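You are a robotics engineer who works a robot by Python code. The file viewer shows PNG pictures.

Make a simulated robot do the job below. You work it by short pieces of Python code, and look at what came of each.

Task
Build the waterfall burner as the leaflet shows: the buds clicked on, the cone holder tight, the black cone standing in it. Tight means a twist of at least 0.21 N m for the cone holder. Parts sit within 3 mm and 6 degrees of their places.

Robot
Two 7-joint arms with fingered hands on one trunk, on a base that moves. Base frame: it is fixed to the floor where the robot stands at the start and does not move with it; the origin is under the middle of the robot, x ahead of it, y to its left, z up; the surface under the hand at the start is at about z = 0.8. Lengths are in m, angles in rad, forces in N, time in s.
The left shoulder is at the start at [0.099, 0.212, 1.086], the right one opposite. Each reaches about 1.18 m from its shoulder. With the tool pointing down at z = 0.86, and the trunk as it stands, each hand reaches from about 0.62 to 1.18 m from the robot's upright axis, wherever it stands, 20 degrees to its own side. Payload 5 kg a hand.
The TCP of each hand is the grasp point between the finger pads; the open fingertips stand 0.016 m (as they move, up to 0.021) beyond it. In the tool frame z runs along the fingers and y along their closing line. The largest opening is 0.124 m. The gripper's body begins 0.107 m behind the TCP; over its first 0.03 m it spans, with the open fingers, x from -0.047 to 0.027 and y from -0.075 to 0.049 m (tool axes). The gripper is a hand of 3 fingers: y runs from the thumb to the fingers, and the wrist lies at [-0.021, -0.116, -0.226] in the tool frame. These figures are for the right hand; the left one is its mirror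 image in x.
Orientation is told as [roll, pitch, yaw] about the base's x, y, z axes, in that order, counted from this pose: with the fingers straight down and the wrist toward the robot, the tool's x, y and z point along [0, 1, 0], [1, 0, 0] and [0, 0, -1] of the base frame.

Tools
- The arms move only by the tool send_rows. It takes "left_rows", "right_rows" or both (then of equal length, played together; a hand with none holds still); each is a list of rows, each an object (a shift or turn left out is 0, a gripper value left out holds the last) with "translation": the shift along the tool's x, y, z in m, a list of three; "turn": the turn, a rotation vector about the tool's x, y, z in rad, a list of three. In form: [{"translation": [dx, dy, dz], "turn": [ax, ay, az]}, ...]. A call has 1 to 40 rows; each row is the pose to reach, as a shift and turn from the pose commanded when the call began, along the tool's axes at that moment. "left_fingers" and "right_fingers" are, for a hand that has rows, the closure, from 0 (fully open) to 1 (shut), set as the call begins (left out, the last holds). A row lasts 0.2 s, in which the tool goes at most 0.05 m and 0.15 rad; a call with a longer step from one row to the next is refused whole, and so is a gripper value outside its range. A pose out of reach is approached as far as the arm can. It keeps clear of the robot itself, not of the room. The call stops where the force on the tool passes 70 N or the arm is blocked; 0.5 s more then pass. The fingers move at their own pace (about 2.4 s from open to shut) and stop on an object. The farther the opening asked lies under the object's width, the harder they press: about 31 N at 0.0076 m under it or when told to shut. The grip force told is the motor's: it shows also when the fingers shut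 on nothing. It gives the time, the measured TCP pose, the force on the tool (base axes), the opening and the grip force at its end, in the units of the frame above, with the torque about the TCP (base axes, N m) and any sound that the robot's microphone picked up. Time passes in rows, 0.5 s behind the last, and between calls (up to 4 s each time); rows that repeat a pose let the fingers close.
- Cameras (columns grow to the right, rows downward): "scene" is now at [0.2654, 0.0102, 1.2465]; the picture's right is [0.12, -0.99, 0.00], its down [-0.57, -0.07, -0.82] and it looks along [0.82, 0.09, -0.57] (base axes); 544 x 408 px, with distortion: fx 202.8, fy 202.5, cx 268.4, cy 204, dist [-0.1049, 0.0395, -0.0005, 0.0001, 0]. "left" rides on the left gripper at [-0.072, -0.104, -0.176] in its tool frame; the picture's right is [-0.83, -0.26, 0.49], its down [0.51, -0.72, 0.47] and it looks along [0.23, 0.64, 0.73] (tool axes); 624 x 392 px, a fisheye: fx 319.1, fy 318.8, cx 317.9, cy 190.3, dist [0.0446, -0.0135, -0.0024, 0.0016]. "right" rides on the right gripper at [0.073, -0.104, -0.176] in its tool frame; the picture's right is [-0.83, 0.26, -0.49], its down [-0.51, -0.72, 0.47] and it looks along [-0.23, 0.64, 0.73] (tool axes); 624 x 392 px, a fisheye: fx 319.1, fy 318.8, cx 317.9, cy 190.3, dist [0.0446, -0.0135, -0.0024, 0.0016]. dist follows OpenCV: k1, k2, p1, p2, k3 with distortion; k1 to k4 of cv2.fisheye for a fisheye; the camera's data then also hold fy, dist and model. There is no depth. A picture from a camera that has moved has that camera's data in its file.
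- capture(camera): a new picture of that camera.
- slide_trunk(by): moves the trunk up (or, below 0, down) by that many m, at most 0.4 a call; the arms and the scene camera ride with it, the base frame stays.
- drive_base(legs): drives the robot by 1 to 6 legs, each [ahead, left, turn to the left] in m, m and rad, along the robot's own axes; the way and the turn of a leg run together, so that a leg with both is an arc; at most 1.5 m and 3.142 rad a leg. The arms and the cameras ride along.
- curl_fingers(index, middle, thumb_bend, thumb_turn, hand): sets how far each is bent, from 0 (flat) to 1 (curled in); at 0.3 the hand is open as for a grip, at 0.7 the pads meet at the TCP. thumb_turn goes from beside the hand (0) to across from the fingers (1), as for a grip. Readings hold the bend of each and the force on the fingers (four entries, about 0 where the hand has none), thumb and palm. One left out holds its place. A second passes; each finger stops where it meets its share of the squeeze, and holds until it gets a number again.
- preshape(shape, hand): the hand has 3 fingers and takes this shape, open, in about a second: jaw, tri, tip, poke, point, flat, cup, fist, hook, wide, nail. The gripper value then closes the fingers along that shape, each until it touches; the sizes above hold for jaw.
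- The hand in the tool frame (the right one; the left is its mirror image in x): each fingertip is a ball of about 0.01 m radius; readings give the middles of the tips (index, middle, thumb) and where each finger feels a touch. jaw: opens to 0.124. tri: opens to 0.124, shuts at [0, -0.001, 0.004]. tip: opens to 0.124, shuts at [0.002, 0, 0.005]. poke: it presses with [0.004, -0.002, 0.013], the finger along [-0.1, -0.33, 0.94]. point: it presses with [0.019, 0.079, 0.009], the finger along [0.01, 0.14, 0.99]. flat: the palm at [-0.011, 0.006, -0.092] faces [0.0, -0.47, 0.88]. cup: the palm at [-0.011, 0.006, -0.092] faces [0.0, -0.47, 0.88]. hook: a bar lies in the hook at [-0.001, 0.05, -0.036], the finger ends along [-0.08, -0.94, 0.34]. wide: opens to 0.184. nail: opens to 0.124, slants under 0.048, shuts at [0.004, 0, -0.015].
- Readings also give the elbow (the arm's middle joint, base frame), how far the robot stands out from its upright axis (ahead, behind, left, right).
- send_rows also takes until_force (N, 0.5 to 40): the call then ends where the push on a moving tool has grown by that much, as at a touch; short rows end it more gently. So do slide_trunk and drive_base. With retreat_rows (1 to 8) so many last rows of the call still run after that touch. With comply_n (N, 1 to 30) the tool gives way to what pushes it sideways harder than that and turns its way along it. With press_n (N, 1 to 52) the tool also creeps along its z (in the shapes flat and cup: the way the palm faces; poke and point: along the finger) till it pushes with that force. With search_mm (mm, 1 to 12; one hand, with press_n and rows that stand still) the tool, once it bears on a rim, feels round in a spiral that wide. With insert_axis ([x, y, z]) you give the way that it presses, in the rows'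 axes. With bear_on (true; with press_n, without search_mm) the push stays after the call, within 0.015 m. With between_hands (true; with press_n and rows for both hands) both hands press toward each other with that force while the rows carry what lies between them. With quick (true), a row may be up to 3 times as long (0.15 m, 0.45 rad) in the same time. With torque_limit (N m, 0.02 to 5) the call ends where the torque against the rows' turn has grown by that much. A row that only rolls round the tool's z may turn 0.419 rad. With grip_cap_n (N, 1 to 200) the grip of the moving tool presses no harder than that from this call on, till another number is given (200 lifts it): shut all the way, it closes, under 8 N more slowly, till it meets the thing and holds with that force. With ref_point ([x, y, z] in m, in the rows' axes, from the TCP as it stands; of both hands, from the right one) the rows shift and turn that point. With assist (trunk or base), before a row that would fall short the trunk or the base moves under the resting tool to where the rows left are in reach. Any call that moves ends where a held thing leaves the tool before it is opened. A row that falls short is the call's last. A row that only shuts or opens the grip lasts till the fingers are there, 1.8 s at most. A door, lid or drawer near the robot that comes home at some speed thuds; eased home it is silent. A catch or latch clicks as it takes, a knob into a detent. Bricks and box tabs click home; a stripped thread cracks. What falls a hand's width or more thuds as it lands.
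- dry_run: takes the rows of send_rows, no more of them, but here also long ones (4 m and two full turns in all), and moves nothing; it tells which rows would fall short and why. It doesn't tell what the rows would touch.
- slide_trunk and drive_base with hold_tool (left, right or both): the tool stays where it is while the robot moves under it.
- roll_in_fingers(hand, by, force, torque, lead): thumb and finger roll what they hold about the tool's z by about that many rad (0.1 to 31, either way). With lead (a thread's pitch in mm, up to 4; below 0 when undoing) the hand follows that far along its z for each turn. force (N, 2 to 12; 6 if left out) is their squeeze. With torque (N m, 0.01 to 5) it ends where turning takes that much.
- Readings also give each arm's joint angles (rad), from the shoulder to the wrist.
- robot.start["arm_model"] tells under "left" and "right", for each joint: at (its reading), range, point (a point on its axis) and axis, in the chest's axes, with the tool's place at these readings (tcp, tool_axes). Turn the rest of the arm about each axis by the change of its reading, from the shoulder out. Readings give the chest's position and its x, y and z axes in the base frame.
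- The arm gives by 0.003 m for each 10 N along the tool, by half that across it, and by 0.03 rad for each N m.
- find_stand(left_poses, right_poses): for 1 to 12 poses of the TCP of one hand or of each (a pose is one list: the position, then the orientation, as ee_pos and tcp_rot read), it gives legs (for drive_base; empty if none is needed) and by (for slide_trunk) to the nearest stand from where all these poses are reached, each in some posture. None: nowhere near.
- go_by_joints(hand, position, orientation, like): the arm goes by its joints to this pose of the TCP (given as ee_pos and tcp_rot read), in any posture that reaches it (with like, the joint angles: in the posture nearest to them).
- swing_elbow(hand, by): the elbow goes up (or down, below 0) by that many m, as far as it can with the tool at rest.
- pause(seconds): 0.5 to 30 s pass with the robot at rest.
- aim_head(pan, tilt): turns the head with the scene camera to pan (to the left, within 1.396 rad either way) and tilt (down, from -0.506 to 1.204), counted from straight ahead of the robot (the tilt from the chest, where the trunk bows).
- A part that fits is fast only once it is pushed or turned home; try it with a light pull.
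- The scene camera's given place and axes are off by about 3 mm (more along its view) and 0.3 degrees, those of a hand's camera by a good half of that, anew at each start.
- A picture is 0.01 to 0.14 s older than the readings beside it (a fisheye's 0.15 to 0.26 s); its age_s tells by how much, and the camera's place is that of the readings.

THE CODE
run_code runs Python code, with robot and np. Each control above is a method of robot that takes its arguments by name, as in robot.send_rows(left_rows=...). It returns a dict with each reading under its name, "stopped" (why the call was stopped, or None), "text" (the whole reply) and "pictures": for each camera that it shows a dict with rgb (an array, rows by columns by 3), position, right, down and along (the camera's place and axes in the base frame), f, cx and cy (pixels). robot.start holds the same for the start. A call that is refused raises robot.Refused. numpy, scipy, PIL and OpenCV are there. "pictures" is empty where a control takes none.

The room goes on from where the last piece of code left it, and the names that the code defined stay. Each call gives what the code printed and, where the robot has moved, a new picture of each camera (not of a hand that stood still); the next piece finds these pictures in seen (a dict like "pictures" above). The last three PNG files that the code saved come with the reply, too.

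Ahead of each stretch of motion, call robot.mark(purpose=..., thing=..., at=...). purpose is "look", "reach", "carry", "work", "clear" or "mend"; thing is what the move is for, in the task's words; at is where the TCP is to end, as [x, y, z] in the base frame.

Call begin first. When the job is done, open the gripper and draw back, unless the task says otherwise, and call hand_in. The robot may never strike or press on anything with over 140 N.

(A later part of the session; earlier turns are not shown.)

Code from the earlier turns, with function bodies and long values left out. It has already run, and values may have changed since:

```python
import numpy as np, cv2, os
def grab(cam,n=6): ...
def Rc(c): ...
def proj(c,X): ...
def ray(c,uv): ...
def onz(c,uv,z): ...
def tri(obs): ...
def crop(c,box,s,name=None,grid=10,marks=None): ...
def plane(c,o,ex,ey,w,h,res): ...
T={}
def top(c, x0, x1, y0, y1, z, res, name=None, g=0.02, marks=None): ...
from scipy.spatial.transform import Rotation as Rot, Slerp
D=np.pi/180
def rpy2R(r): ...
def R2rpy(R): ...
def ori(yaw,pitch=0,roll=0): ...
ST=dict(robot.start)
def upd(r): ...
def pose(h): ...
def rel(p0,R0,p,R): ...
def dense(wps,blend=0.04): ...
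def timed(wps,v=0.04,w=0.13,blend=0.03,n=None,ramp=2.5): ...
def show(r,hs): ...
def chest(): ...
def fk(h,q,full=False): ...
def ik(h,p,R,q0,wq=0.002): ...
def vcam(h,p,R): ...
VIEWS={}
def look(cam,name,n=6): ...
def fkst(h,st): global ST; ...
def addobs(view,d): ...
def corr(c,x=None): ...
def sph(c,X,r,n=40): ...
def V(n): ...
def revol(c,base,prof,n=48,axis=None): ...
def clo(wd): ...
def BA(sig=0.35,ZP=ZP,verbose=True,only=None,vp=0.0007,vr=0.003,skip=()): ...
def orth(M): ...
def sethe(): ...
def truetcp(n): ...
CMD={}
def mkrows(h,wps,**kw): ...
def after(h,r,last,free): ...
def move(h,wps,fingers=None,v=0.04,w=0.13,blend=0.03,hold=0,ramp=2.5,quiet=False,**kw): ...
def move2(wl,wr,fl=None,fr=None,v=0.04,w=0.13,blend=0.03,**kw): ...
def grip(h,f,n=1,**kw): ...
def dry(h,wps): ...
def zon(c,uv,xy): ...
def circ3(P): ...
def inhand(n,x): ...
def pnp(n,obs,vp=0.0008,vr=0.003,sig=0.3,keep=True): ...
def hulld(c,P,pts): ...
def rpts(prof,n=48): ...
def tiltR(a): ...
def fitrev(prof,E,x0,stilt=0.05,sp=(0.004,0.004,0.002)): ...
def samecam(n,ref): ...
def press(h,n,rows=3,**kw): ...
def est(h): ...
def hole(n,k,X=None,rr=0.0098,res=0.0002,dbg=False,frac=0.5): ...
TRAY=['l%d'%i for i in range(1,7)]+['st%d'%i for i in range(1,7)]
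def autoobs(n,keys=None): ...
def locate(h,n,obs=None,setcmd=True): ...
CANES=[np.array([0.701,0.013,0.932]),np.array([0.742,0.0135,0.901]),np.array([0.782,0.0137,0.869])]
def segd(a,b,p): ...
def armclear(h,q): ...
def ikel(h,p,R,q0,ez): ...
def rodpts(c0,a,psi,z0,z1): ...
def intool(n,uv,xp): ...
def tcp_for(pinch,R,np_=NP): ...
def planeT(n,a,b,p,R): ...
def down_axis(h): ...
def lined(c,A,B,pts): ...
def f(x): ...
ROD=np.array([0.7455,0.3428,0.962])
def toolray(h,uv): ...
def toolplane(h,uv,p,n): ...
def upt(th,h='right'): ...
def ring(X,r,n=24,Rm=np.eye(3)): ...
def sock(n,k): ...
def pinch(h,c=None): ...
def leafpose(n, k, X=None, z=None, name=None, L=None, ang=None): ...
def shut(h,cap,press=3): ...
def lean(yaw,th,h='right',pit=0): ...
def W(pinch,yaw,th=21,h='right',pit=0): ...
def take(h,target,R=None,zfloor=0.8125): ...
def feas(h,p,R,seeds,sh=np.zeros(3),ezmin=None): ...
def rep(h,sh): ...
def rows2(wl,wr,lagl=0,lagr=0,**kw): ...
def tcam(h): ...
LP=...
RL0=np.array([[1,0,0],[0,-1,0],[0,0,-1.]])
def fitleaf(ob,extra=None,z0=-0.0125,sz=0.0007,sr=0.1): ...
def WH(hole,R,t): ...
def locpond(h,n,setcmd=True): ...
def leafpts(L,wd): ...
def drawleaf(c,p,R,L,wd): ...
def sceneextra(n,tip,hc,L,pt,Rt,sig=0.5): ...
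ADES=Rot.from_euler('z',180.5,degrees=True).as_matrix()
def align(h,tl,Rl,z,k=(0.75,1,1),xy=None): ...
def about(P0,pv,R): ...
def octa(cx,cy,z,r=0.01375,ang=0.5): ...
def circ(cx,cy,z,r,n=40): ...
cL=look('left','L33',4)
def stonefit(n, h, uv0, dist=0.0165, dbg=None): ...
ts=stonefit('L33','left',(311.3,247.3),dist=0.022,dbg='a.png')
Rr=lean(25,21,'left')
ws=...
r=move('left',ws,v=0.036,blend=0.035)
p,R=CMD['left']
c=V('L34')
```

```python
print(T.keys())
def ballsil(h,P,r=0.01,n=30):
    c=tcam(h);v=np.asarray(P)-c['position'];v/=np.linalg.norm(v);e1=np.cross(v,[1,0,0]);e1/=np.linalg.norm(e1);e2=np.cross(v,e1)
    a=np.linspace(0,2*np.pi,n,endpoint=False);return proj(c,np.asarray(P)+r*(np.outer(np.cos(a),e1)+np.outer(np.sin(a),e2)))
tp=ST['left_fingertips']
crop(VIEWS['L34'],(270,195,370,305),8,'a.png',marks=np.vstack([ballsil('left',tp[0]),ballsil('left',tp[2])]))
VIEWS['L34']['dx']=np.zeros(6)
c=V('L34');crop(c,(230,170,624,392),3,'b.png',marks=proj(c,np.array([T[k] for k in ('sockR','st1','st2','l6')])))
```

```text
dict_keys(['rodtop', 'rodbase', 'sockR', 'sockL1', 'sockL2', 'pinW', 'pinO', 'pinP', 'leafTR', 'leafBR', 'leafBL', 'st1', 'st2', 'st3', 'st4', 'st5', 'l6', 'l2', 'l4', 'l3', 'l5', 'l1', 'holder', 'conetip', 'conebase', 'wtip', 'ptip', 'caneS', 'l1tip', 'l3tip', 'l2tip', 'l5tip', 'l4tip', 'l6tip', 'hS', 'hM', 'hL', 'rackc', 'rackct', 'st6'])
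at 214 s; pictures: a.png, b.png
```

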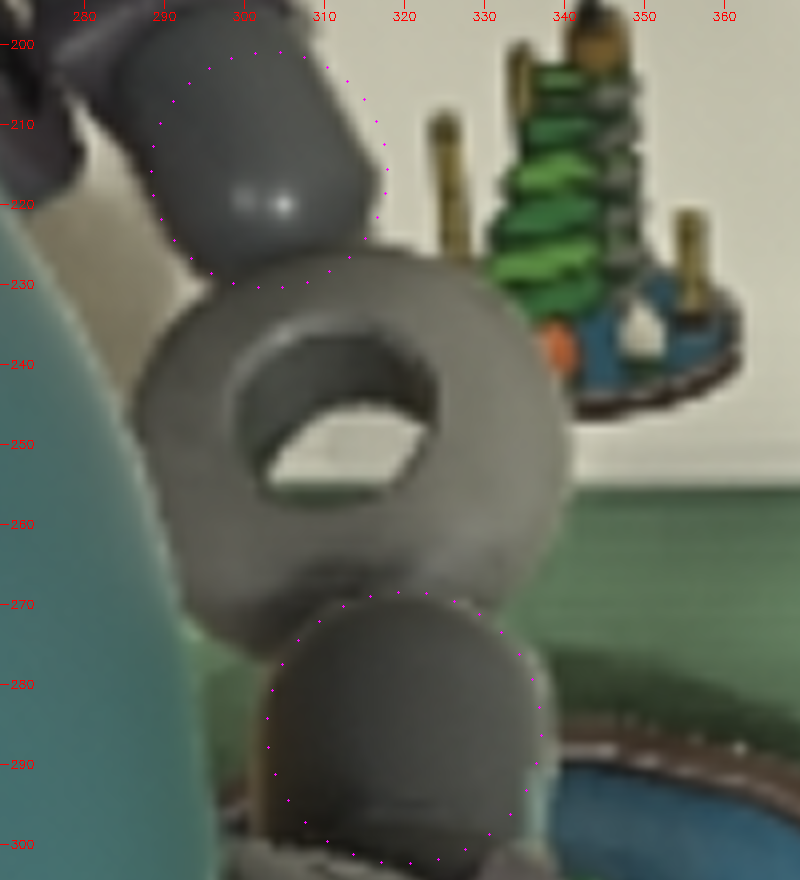

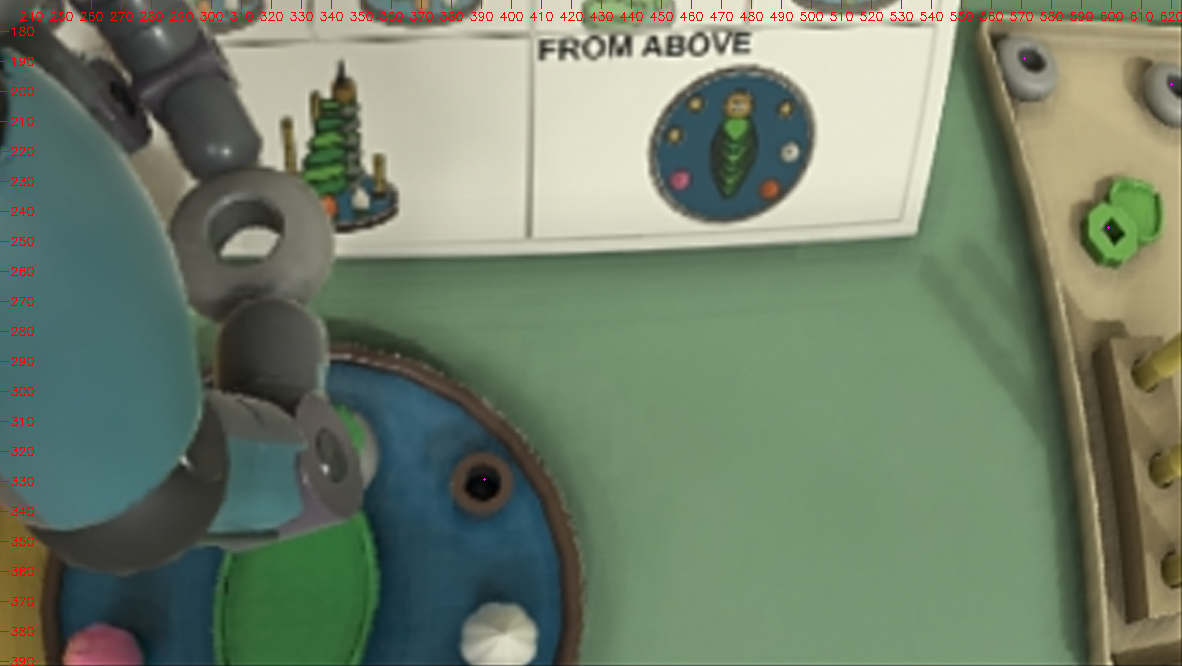

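```python
o,v=toolray('left',(313.8,251.8));tc=o+v*((-0.0012-o[1])/v[1]);print('centre',tc.round(4), 'r',np.linalg.norm(tc-o)*27.3/319)
ob={'sockR':sock('L34','sockR')[0],'st1':hole('L34','st1',rr=0.0105)[0],'l6':hole('L34','l6')[0]};print(ob)
pnp('L34',ob,sig=0.5,keep=False);p,R=truetcp('L34');pe,Re=est('left');print(p.round(4),R2rpy(R)/D,pe.round(4),R2rpy(Re)/D)
CMD['left']=(p,orth(R+Re));print((p+R@tc).round(4))
```

```text
centre [-0.0034 -0.0012 -0.0105] r 0.017571694936009456
{'sockR': array([390.46284869, 330.76493679]), 'st1': array([573.5285209 , 189.69577522]), 'l6': array([600.75525114, 246.67740902])}
L34 dx [ 0.9  -0.31  1.19] [-0.04  0.23  0.12] res [ 0.9 -0.3 -0.9  0.3 -0.2  0. ]
[0.7501 0.3429 0.9684] [-20.86824507   0.2777813   25.23518003] [0.7502 0.3428 0.9695] [-20.89016946   0.31486047  25.08238693]
[0.7488 0.3429 0.9795]
at 214 s; pictures: none, as the robot has not moved
```

```python
tc=np.array([-0.004,-0.0014,-0.0115]);R=Rr
r=move('left',[WH([ROD[0],ROD[1],0.974],R,tc),WH([ROD[0],ROD[1],0.959],R,tc)],v=0.005,blend=0.003,ramp=1.5,until_force=3)
cL=look('left','L35',4);crop(cL,(270,205,360,295),9,'a.png',marks=proj(tcam('left'),np.array([tc+upt(21,'left')*z for z in (0.007,0.003,0,-0.007)])))
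```

```text
left pos [0.7465, 0.3438, 0.9475] rpy [-20.9   0.3  25. ] F [0.2, 0.0, -0.1] T [-0.02, -0.02, -0.03] w 0.0308 gf 6.3
  tips [[-0.0052, 0.0254, -0.0146], [0.0137, -0.0031, -0.0716], [-0.0032, -0.027, -0.0159]] ff [4.6, 0.0, 0.1, 0.1, 5.0, 0.0] q [2.103, 1.297, -1.323, 2.063, 1.112, -1.197, 1.388] el [0.2616, 0.6618, 1.0824]
   t: 215.6 | left_touch: [[-0.0054, 0.0181, -0.0148], -, [-0.0028, -0.0167, -0.0148]] | left joints allow a turn about the tool's z of: [4.014, -1.92] | stopped: None
   cmd [0.7469 0.343  0.9468]
at 216 s; pictures: scene, left, a.png
```

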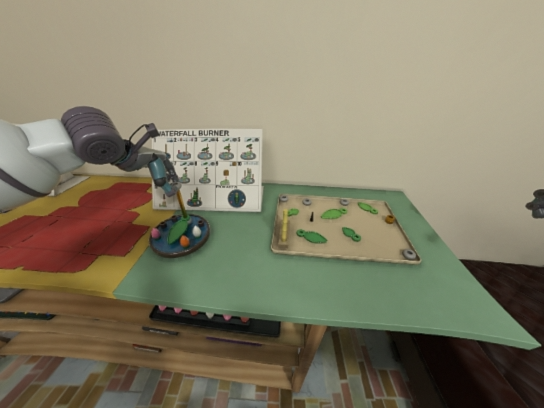

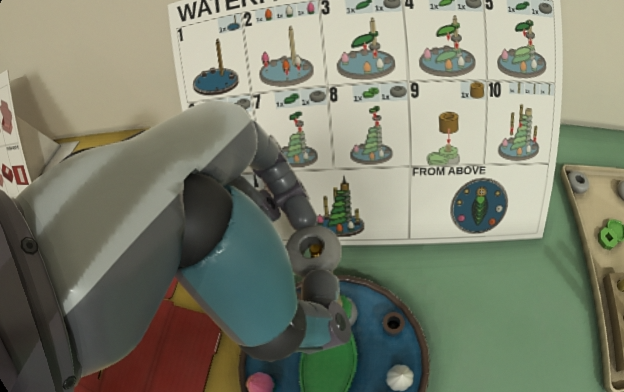

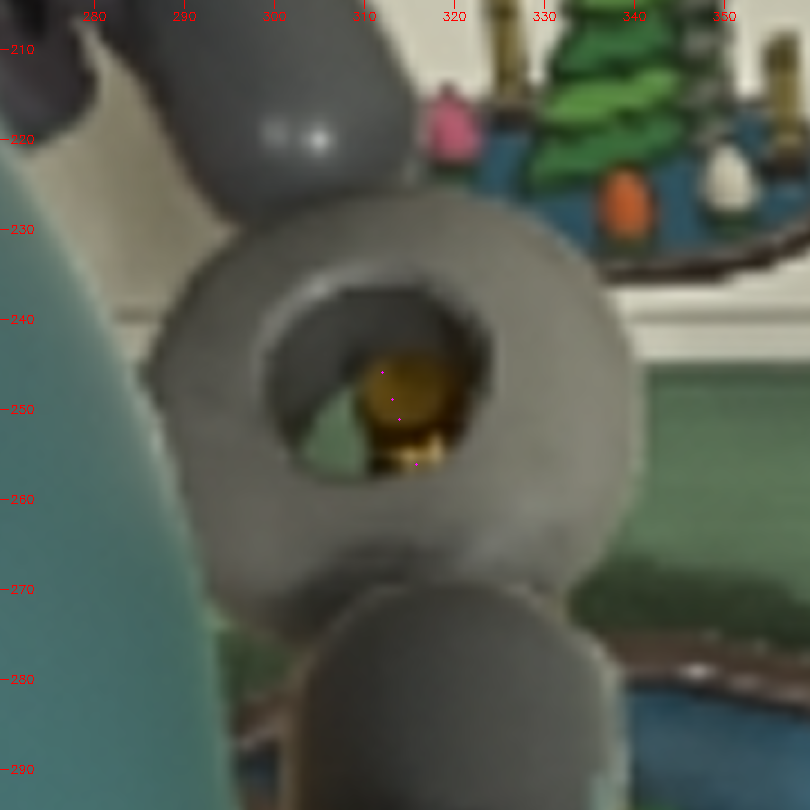

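```python
u=upt(21,'left');pl=tc+u*0.003
a=toolplane('left',(314.7,247.8),pl,u);b=toolplane('left',(312.5,249.3),pl,u);p,R=CMD['left'];d=R@(a-b);print(d.round(4))
d[2]=0
r=move('left',[(p+d+[0,0,-0.002],R),(p+d+[0,0,-0.122],R)],v=0.005,blend=0.001,ramp=1.5,until_force=6,comply_n=1.2)
p,R=CMD['left'];print('centre',(p+R@tc).round(4))
cL=look('left','L36',4);crop(cL,(250,190,390,330),6,'a.png')
```

```text
[ 0.0012 -0.0012  0.    ]
left pos [0.7475, 0.3437, 0.8341] rpy [-20.9  -0.2  25.1] F [0.2, 0.8, 0.7] T [-0.01, 0.03, 0.0] w 0.0287 gf 6.2
  tips [[-0.0042, 0.0235, -0.0143], [0.0137, -0.0031, -0.0716], [-0.0035, -0.0265, -0.0171]] ff [6.2, 0.0, 0.1, 0.1, 6.1, 0.1] q [1.909, 1.3, -1.363, 2.066, 0.911, -1.038, 1.482] el [0.256, 0.663, 1.0498]
   t: 221.2 | left_touch: [[-0.0041, 0.017, -0.013], -, [-0.0028, -0.0183, -0.0157]] | left joints allow a turn about the tool's z of: [4.014, -1.92] | stopped in row 26 (left hand): the force on the tool changed by as much as was asked; the commanded pose now lies on the row's line, as far along as the tool got | stopped: stopped in row 26 (left hand): the force on the tool changed by as much as was asked; the commanded pose now lies on the row's line, as far along as the tool got
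   cmd [0.7473 0.3434 0.8345]
centre [0.7459 0.3431 0.8466]
at 221 s; pictures: scene, left, a.png
```

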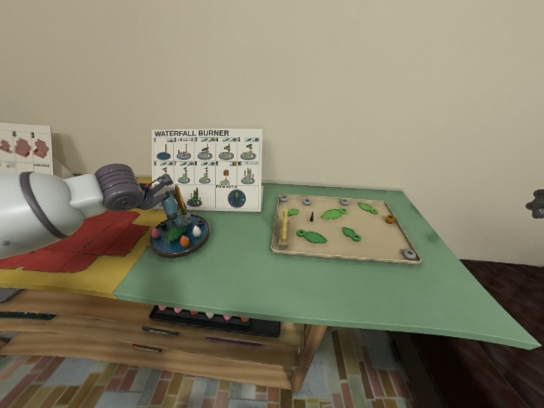

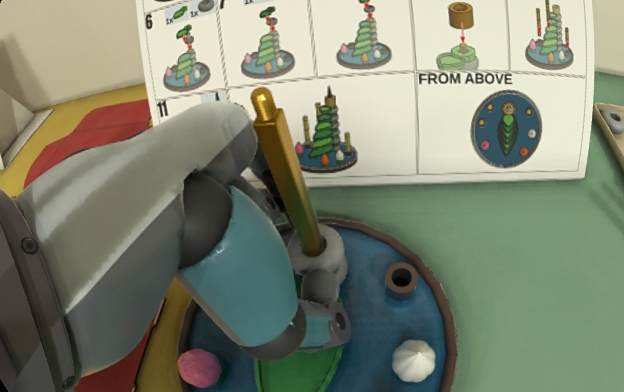

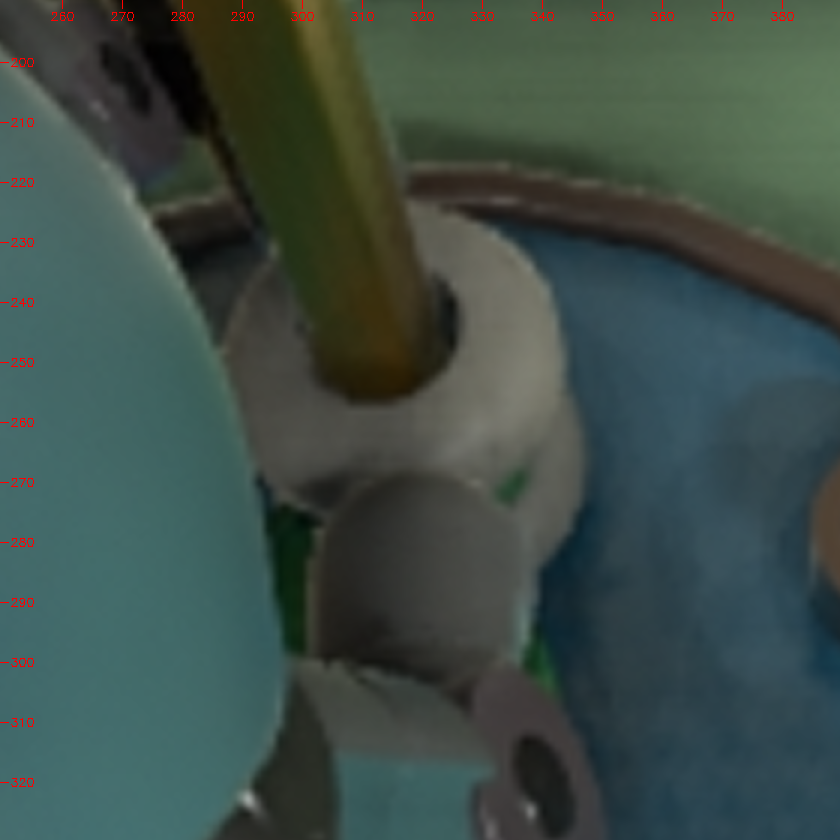

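```python
robot.mark(purpose='clear',thing='second stone',at=[0.747,0.343,1.0])
p,R=CMD['left']
r=move('left',[(p+[0,0,0.001],R)],fingers=clo(0.045),v=0.005,hold=1)
cL=look('left','L37',4);crop(cL,(250,190,390,330),6,'a.png')
X=T['l2'];print(X,T['l2tip'],np.arctan2(*(T['l2tip']-X)[[1,0]])/D)
pc=pinch('left');p,R=CMD['left']
ws=[(p+[0,0,1.015-pc[2]],R),W([0.82,0.02,1.015],25,10,'left'),W([X[0]-0.01,X[1]+0.03,0.93],25,0,'left',-2),W([X[0],X[1],0.84],25,0,'left',-2)]
print(dry('left',ws+[W([X[0],X[1],0.814],25,0,'left',-2)]))
for ez in (1.0,1.03,1.06):
    q,e=ikel('left',*W([X[0],X[1],0.814],25,0,'left',-2),np.array([2.08,-0.04,-1.6,1.4,0.75,-1.34,1.94]),ez);print(q.round(2),round(e,4),armclear('left',q))
print(CANES)
```

```text
left pos [0.7495, 0.3431, 0.8335] rpy [-20.9  -0.1  25.1] F [0.5, -0.4, 0.0] T [0.02, -0.01, 0.0] w 0.0451 gf 0.1
  tips [[-0.0029, 0.0322, -0.0149], [0.0132, -0.0041, -0.0581], [-0.003, -0.0335, -0.0172]] ff [0.1, 0.0, 0.0, 0.0, 0.0, 0.0] q [1.909, 1.299, -1.363, 2.063, 0.913, -1.038, 1.48] el [0.256, 0.663, 1.0498]
   t: 222.6 | left joints allow a turn about the tool's z of: [4.014, -1.92] | stopped: None
   cmd [0.7473 0.3434 0.8355]
[ 0.8904806  -0.19994532  0.80999179] [ 0.84992261 -0.1115618   0.79960259] 114.6497448983492
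every row is in reach
left fingertips at the last pose, as now bent (base frame): [[0.921, -0.187, 0.814], [0.88, -0.188, 0.856], [0.861, -0.215, 0.813]]
[ 1.99 -0.03 -1.42  1.17  0.64 -1.65  1.56] 0.0 (array([0.092, 0.435]), array([0.566, 0.164, 1.   ]))
[ 2.07 -0.02 -1.53  1.17  0.75 -1.6   1.62] 0.0 (array([0.105, 0.446]), array([0.571, 0.167, 1.03 ]))
[ 2.14 -0.02 -1.64  1.17  0.86 -1.54  1.67] 0.0 (array([0.119, 0.461]), array([0.574, 0.166, 1.06 ]))
[array([0.701, 0.013, 0.932]), array([0.742 , 0.0135, 0.901 ]), array([0.782 , 0.0137, 0.869 ])]
at 223 s; pictures: scene, left, a.png
```

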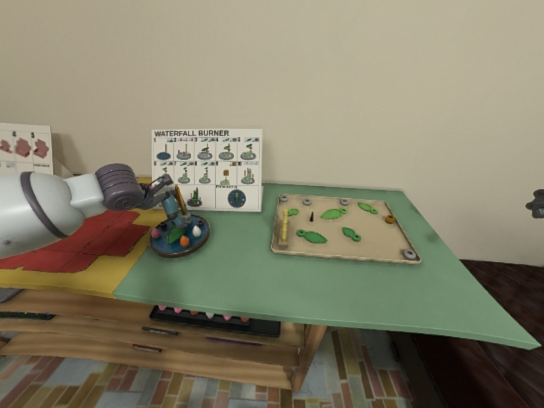

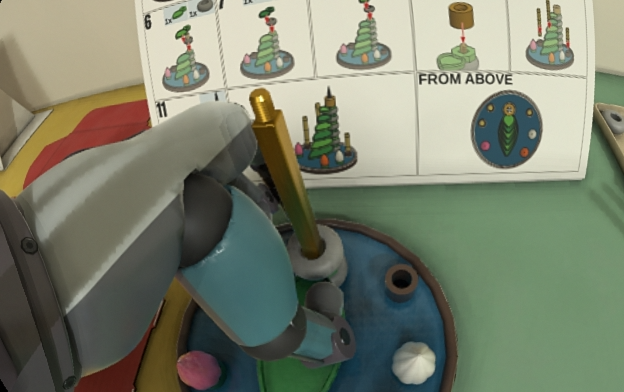

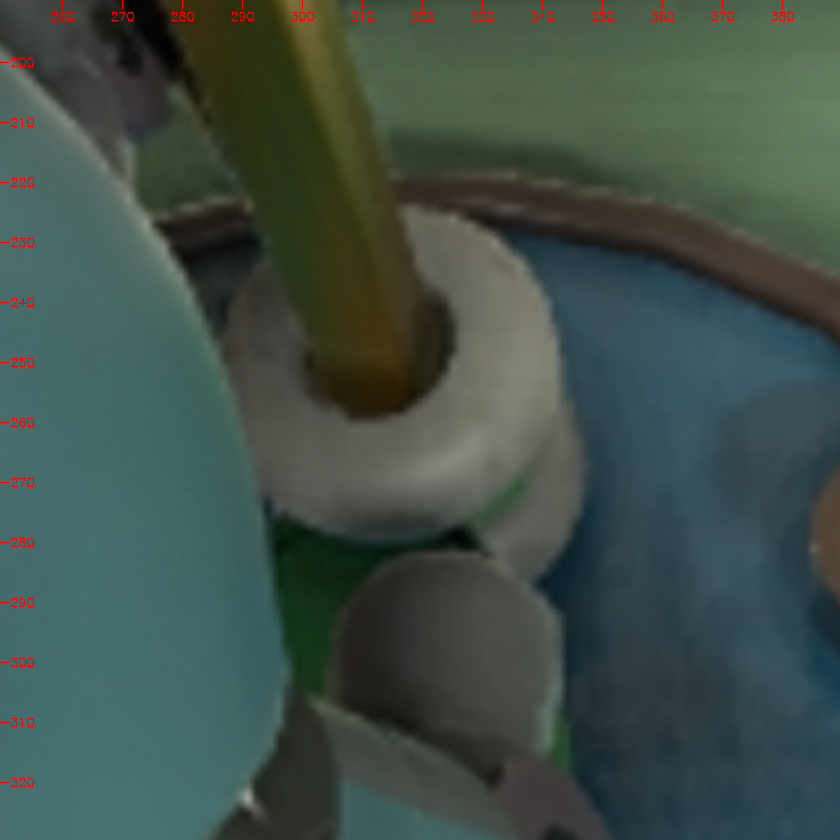

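```python
robot.mark(purpose='reach',thing='second leaf',at=[0.8905,-0.2,0.80])
r=move('left',ws,v=0.04,blend=0.03)
locate('left','L38')
c=V('L38')
def leafout(k,ang,L):
    X=T[k];d=np.array([np.cos(ang*D),np.sin(ang*D),0])
    return np.vstack([octa(X[0],X[1],0.810,ang=ang),rodpts(X,0.0106,ang*D,0.81,0.81)[:4],X+d*L-[0,0,0.005]])
crop(c,(250,190,390,330),6,'a.png',marks=proj(c,leafout('l2',114.6,0.097)))
top(c,0.85,0.93,-0.24,-0.16,0.81,0.0001,'b.png',marks=leafout('l2',114.6,0.097))
```

```text
left pos [0.8919, -0.1979, 0.823] rpy [ 0.  -2.5 25.1] F [0.1, 0.4, -0.3] T [0.02, -0.03, 0.02] w 0.0451 gf 0.1
  tips [[-0.0033, 0.0323, -0.0145], [0.0127, -0.005, -0.0569], [-0.003, -0.0335, -0.0172]] ff [0.1, 0.0, 0.0, 0.1, 0.0, 0.1] q [2.135, -0.019, -1.581, 1.176, 0.829, -1.587, 1.639] el [0.5738, 0.1668, 1.0594]
   t: 227.6 | left joints allow a turn about the tool's z of: [2.443, -0.873] | stopped: None
   cmd [ 0.8897 -0.197   0.8242]
['l2', 'st3']
L38 dx [-0.61 -0.86 -0.09] [-0.17  0.1  -0.02] res [-0.2  0.1  0.1 -0.2]
true [ 0.8929 -0.1957  0.8233] [ 0.1  -2.6  25.01] est [ 0.892  -0.1968  0.8225] [ 0.08 -2.42 25.08] cmd [ 0.8897 -0.197   0.8242] [ 0. -2. 25.]
at 228 s; pictures: scene, left, a.png, b.png
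```

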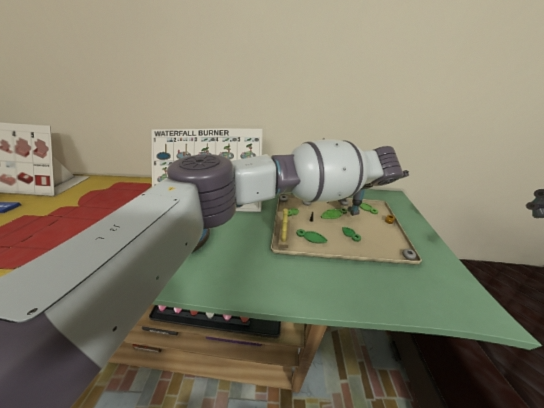

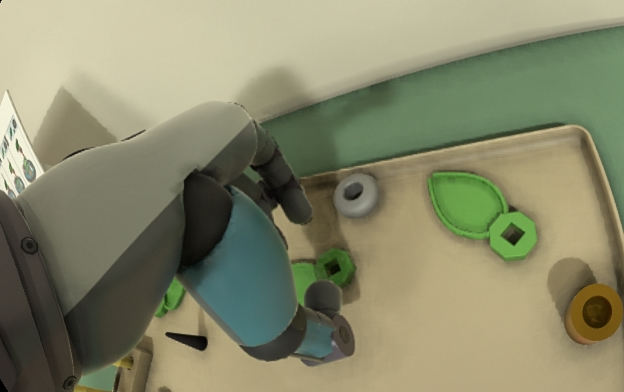

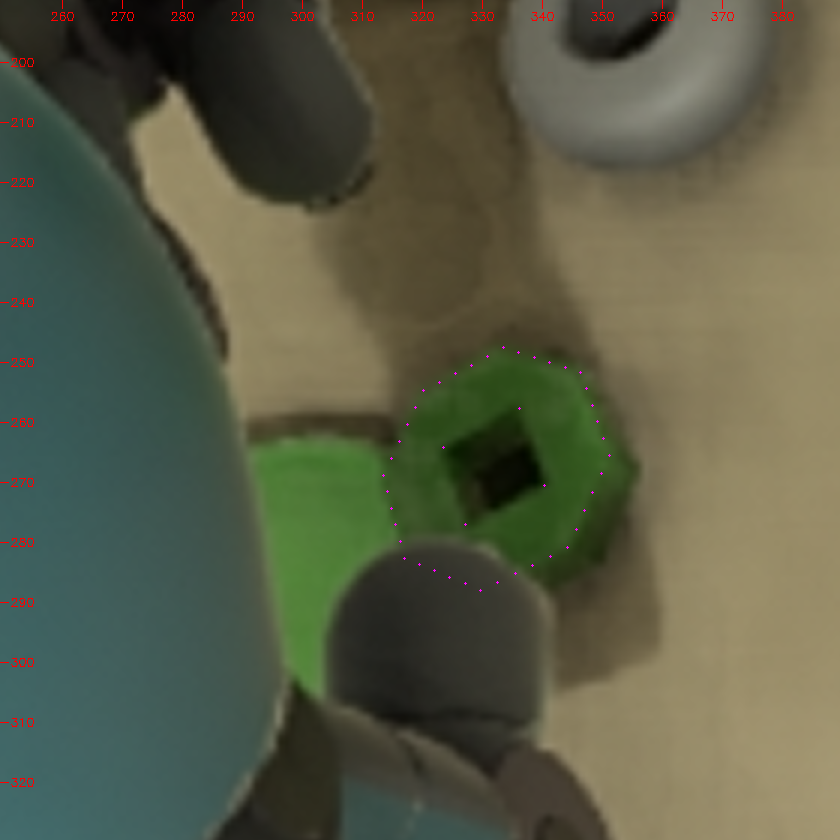

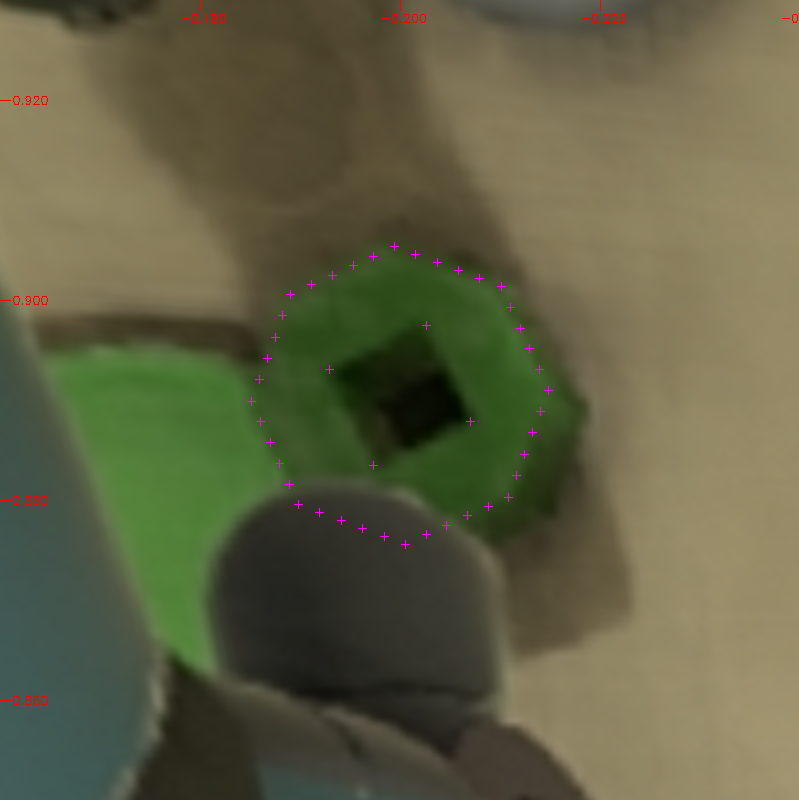

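```python
def takeleaf(k,ang,yaw,back=0.0008):
    d=np.array([np.cos(ang*D),np.sin(ang*D),0])
    return take('left',T[k]-d*back,lean(yaw,0,'left',-2))
r=takeleaf('l2',114.6,24.6)
cL=look('left','L39',4);crop(cL,(260,190,380,310),7,'a.png')
```

```text
left pos [0.8869, -0.1991, 0.7987] rpy [-0.5 -1.7 24.6] F [0.9, 0.5, -0.2] T [0.02, -0.03, 0.02] w 0.0452 gf 0.0
  tips [[-0.0035, 0.0316, -0.0157], [0.0127, -0.005, -0.0569], [-0.003, -0.0335, -0.0172]] ff [0.3, 0.1, 0.0, 0.0, 0.3, 0.0] q [2.101, -0.016, -1.581, 1.183, 0.808, -1.567, 1.649] el [0.5746, 0.1704, 1.0455]
   t: 229.7 | left_touch: [[-0.007, 0.0281, -0.0044], -, -] | left joints allow a turn about the tool's z of: [2.443, -0.873] | stopped in row 8 (left hand): the force on the tool changed by as much as was asked; the commanded pose now lies on the row's line, as far along as the tool got | stopped: stopped in row 8 (left hand): the force on the tool changed by as much as was asked; the commanded pose now lies on the row's line, as far along as the tool got
   cmd [ 0.8871 -0.1991  0.7985]
pinch [ 0.8879 -0.2019  0.8143]
at 230 s; pictures: scene, left, a.png
```

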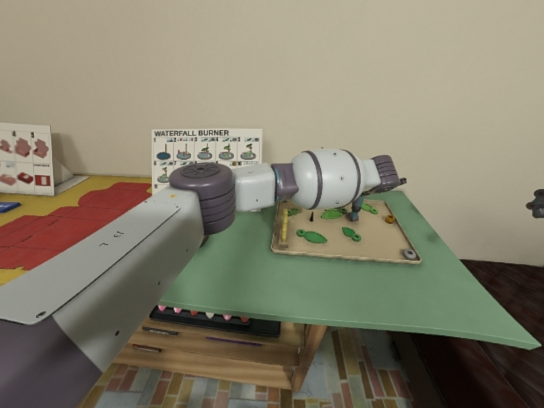

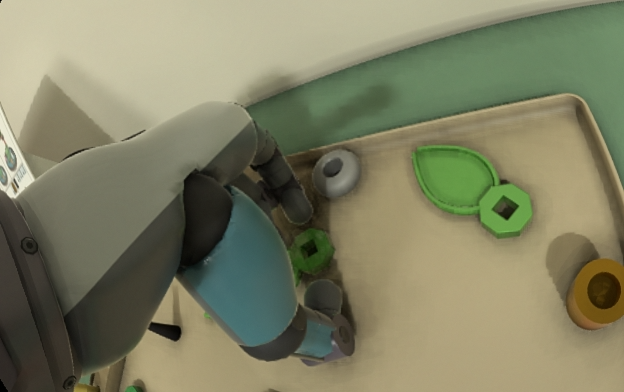

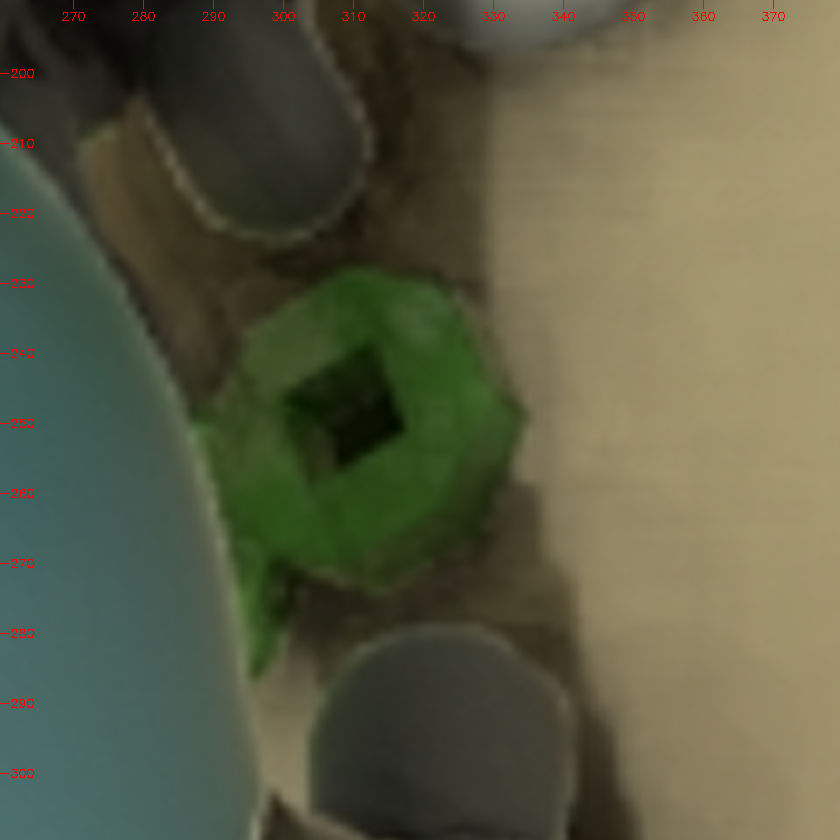

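```python
u0=np.array([0,0,-1.])
print(toolplane('left',(308.7,248.4),np.array([0,0,-0.0118]),u0).round(4))
tl2,Rl2=fitleaf({'h--':(317.2,250.5),'h-+':(312.8,238.3),'h++':(300.2,246.3),'h+-':(304.3,258.6)},z0=-0.0118)
print(RL0)
```

```text
[-0.0012  0.0021 -0.0118]
leaf in tool [-0.0012  0.002  -0.0119] roll,sag,yaw [93.5 -0.8 37.5] sd [1.7 1.4 2.2] res [-0.7 -3.2  2.5  1.3 -0.3  3.5 -1.5 -1.8 -0.2 16.3 -0.1  6.5]
[[ 1.  0.  0.]
 [ 0. -1.  0.]
 [ 0.  0. -1.]]
at 230 s; pictures: none, as the robot has not moved
```

```python
r=shut('left',12)
robot.mark(purpose='carry',thing='second leaf',at=[0.7455,0.3445,0.85])
p,R=CMD['left']
r=move('left',[(p+[0,0,0.035],R)],v=0.008,ramp=1.5)
cL=look('left','L40',4);crop(cL,(270,205,350,290),10,'a.png')
cS=look('scene','S12',4); VIEWS['S12']['dx']=np.zeros(6);crop(V('S12'),(305,180,385,240),10,'b.png')
```

```text
left pos [0.8868, -0.1995, 0.7983] rpy [-0.5 -1.8 24.5] F [-0.6, -0.8, 2.0] T [0.01, -0.01, -0.01] w 0.0221 gf 11.8
  tips [[-0.0048, 0.0188, -0.0144], [0.0135, -0.0058, -0.0622], [-0.0036, -0.0245, -0.0163]] ff [11.1, 0.0, 0.0, 0.0, 11.8, 0.1] q [2.1, -0.016, -1.58, 1.183, 0.806, -1.567, 1.648] el [0.5769, 0.1663, 1.0446]
   t: 231.3 | left_mean force: [-0.29, 0.05, 3.53] | left_touch: [[-0.0026, 0.0122, -0.0103], -, [-0.0014, -0.0162, -0.0096]] | right_mean force: [-0.04, 0.04, -0.13] | left joints allow a turn about the tool's z of: [2.443, -0.873] | stopped: None
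left pos [0.8879, -0.1989, 0.8346] rpy [-0.4 -1.8 24.6] F [0.0, -0.6, -0.3] T [-0.02, -0.01, -0.02] w 0.0198 gf 11.9
  tips [[-0.0049, 0.018, -0.0133], [0.013, -0.003, -0.0708], [-0.0033, -0.0239, -0.0159]] ff [10.0, 0.1, 0.1, 0.0, 9.9, 0.0] q [2.131, -0.012, -1.545, 1.196, 0.82, -1.606, 1.625] el [0.5759, 0.1706, 1.0612]
   t: 232.9 | left_touch: [[-0.0029, 0.0124, -0.0105], -, [-0.002, -0.0159, -0.0092]] | left joints allow a turn about the tool's z of: [2.443, -1.047] | stopped: None
   cmd [ 0.8871 -0.1993  0.8333]
at 233 s; pictures: scene, left, a.png, b.png
```

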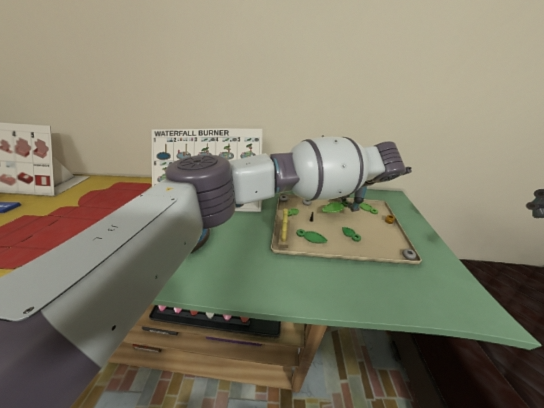

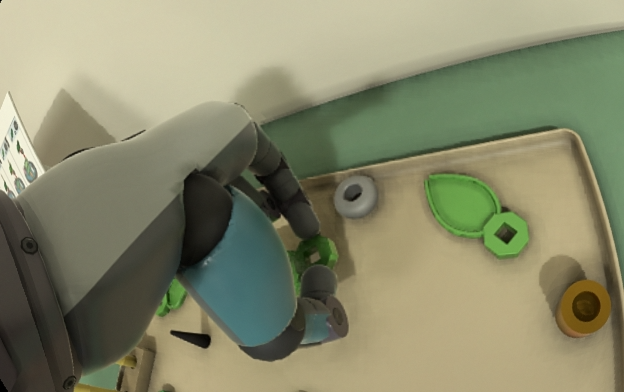

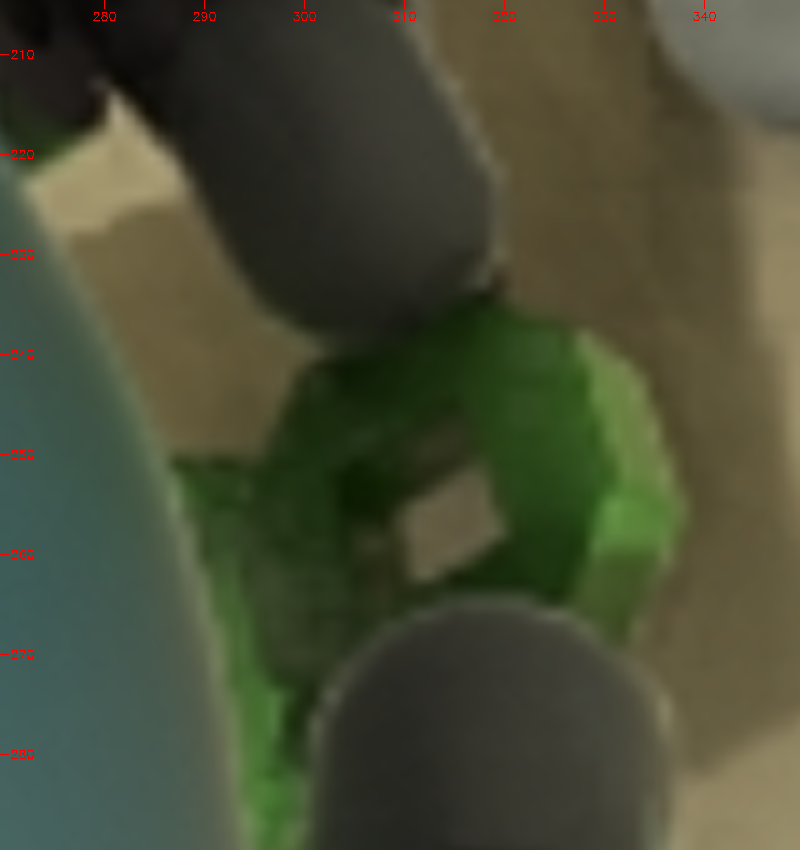

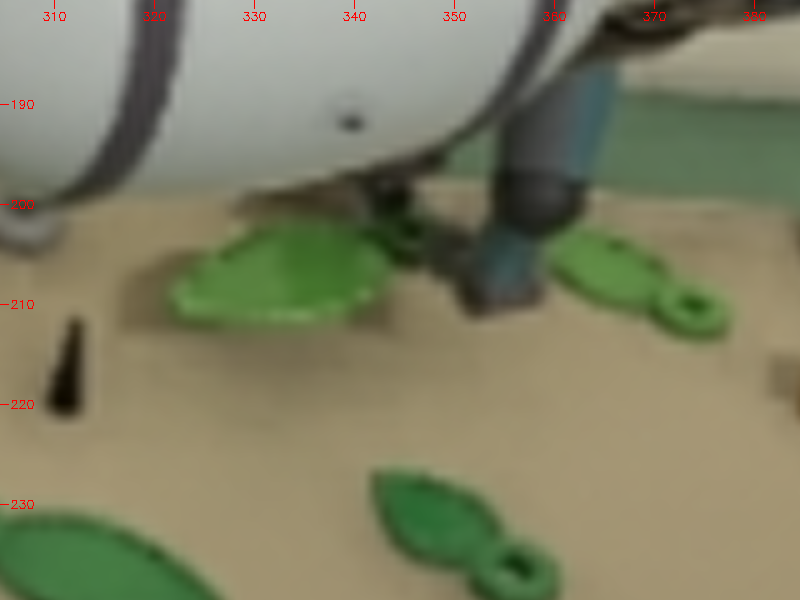

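```python
TRAY.remove('l2')
tl=np.array([-0.0012,-0.002,-0.0115]);p,R=CMD['left']
Rr=lean(89.5,-8,'left',-2)
ws=[(p+[0,0,0.05],R),WH([0.86,-0.12,0.99],lean(40,-3,'left',-2),tl),WH([0.76,0.24,1.005],lean(86,-8,'left',-2),tl),WH([ROD[0],ROD[1],0.985],Rr,tl)]
print(dry('left',ws))
r=move('left',ws,v=0.034,blend=0.035)
cL=look('left','L41',6);crop(cL,(270,205,360,305),9,'a.png')
cS=look('scene','S13',6); VIEWS['S13']['dx']=np.zeros(6);crop(V('S13'),(135,150,215,230),10,'b.png')
```

```text
every row is in reach
left fingertips at the last pose, as now bent (base frame): [[0.752, 0.364, 0.985], [0.742, 0.341, 1.043], [0.75, 0.322, 0.986]]
left pos [0.7452, 0.3477, 0.9685] rpy [ 8.3 -1.7 89.3] F [0.3, -0.2, -0.1] T [0.01, -0.01, 0.03] w 0.0197 gf 12.1
  tips [[-0.0049, 0.018, -0.0133], [0.013, -0.003, -0.0708], [-0.0033, -0.0239, -0.0159]] ff [10.1, 0.0, 0.0, 0.0, 10.0, 0.1] q [2.709, 0.756, -2.086, 1.693, 1.527, -1.963, 2.279] el [0.4298, 0.5175, 1.2549]
   t: 237.6 | left_touch: [[-0.0031, 0.0116, -0.0102], -, [-0.002, -0.0164, -0.0095]] | left joints allow a turn about the tool's z of: [4.887, -1.047] | stopped: None
   cmd [0.7427 0.3452 0.9739]
at 238 s; pictures: scene, left, a.png, b.png
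```

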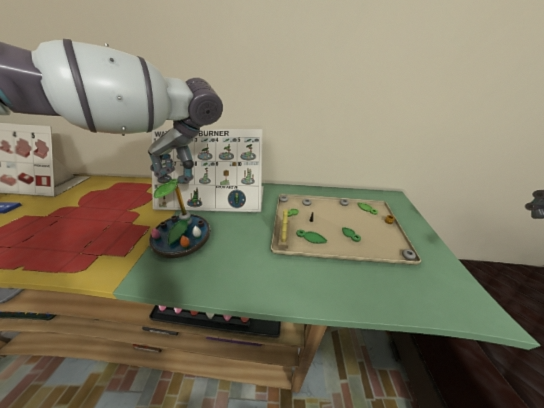

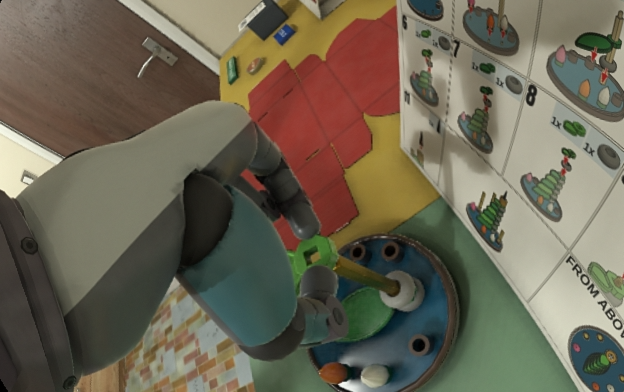

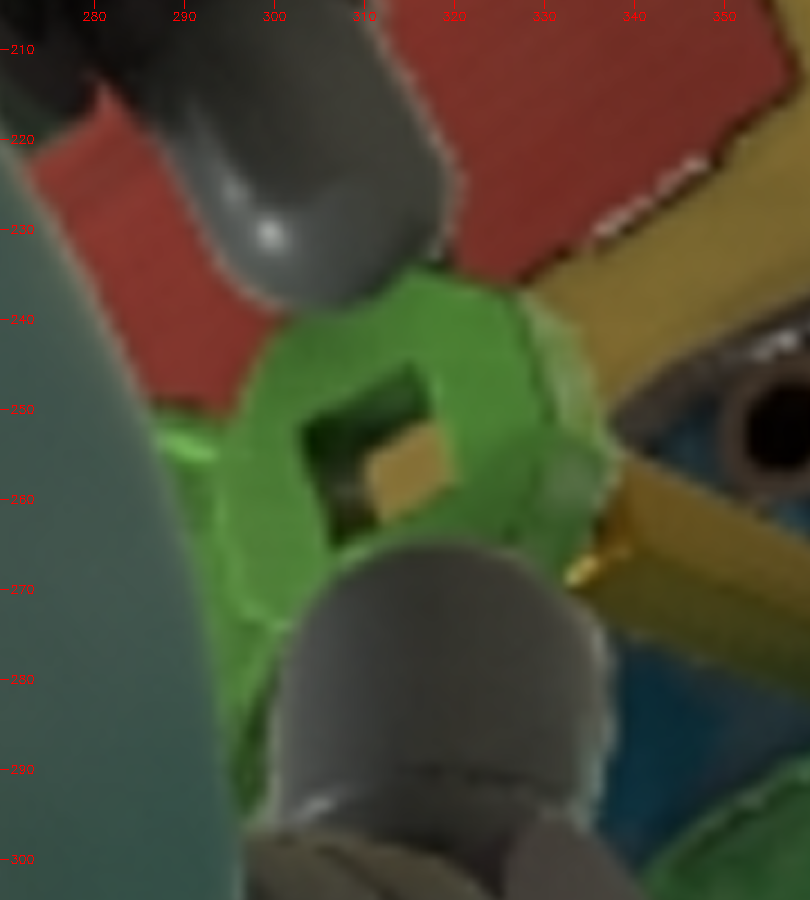

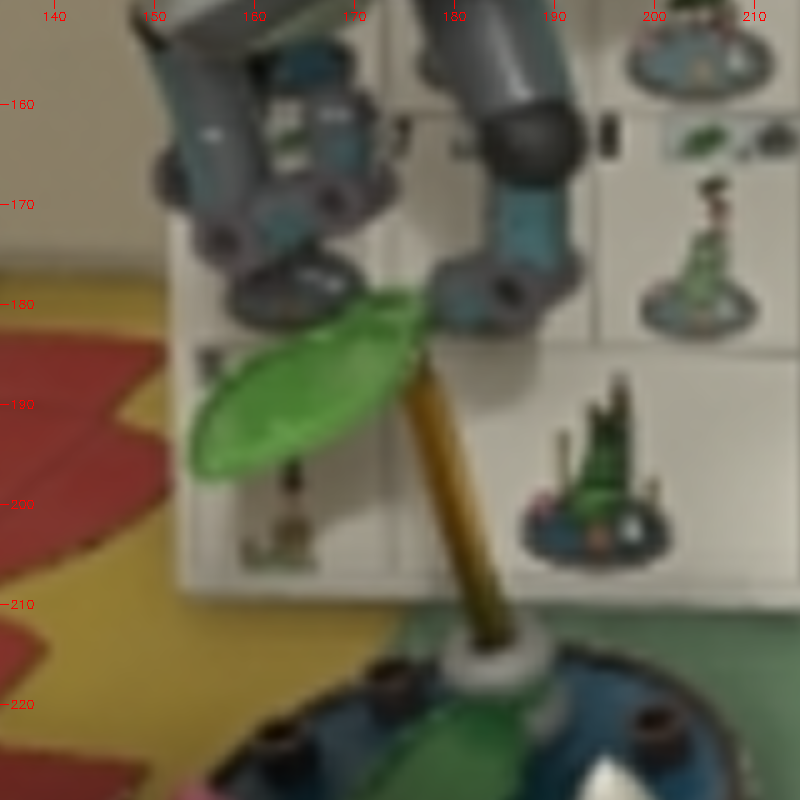

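```python
pt,Rt=locpond('left','L41')
ob={'h--':(315.6,245.0),'h+-':(303.2,251.8),'h++':(306.5,265.0),'h-+':(320.3,257.3),'g+-':(310.0,255.5),'v2':(327.3,237.2),'v3':(331,251.5),'b3':(338.3,255.3),'v7':(293.3,255.5)}
tl,Rl=fitleaf(ob,z0=-0.012)
tl,Rl=fitleaf(ob,sceneextra('S13',(154.0,196.7),(173.7,180.3),0.097,pt,Rt),z0=-0.012)
p,R=CMD['left'];print('hole',(p+R@tl).round(4),'leaf err',Rot.from_matrix((R@Rl).T@ADES).as_rotvec()/D, ADES.round(3))
c=V('L41');crop(c,(270,205,420,325),6,'a.png',marks=np.vstack([proj(tcam('left'),np.array(list(LP.values()))@Rl.T+tl),proj(c,rodpts(ROD,0.0098,-2*D,0.85,0.95)),proj(c,circ(*ROD[:2],0.962,0.0036,12))]))
pn,Rn=align('left',tl,Rl,0.97);print(pn,R2rpy(Rn)/D)
```

```text
L41 dx [ 0.46  1.14 -0.63] [ 0.34 -0.18 -0.06] res [ 0.3 -0.2 -0.1  0.3 -0.1  0.1]
true [0.7451 0.3434 0.9672] [ 8.24 -1.38 89.23] est [0.7444 0.3477 0.9676] [ 8.31 -1.77 89.35] cmd [0.7427 0.3452 0.9739] [ 8.  -2.  89.5]
leaf in tool [-0.0017 -0.0027 -0.0116] roll,sag,yaw [ 2.6  3.2 -0.6] sd [1.1 0.9 0.6] res [ 1.7 -3.2 -0.  -1.3  0.   0.  -0.6  0.4  0.4 -0.4 -1.1 -0.7  1.   0.6
 -0.8  1.7 -0.7  2.7  0.6  0.5  0.6 -0.1]
leaf in tool [-0.0018 -0.0027 -0.0116] roll,sag,yaw [ 2.5  3.4 -0.8] sd [1.1 0.6 0.5] res [ 1.7 -3.2  0.  -1.3  0.   0.  -0.7  0.5  0.5 -0.5 -1.1 -0.6  0.9  0.8
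 -0.8  1.7 -0.7  2.6  0.6  0.4  0.6 -0.1  0.5 -0.2]
hole [0.7485 0.3404 0.9784] leaf err [-0.95418212  4.9184599   1.79640959] [[-1.     0.009  0.   ]
 [-0.009 -1.     0.   ]
 [ 0.     0.     1.   ]]
[0.74300059 0.34588253 0.95862596] [ 3.36272895 -2.31084178 91.2773673 ]
at 238 s; pictures: a.png
```

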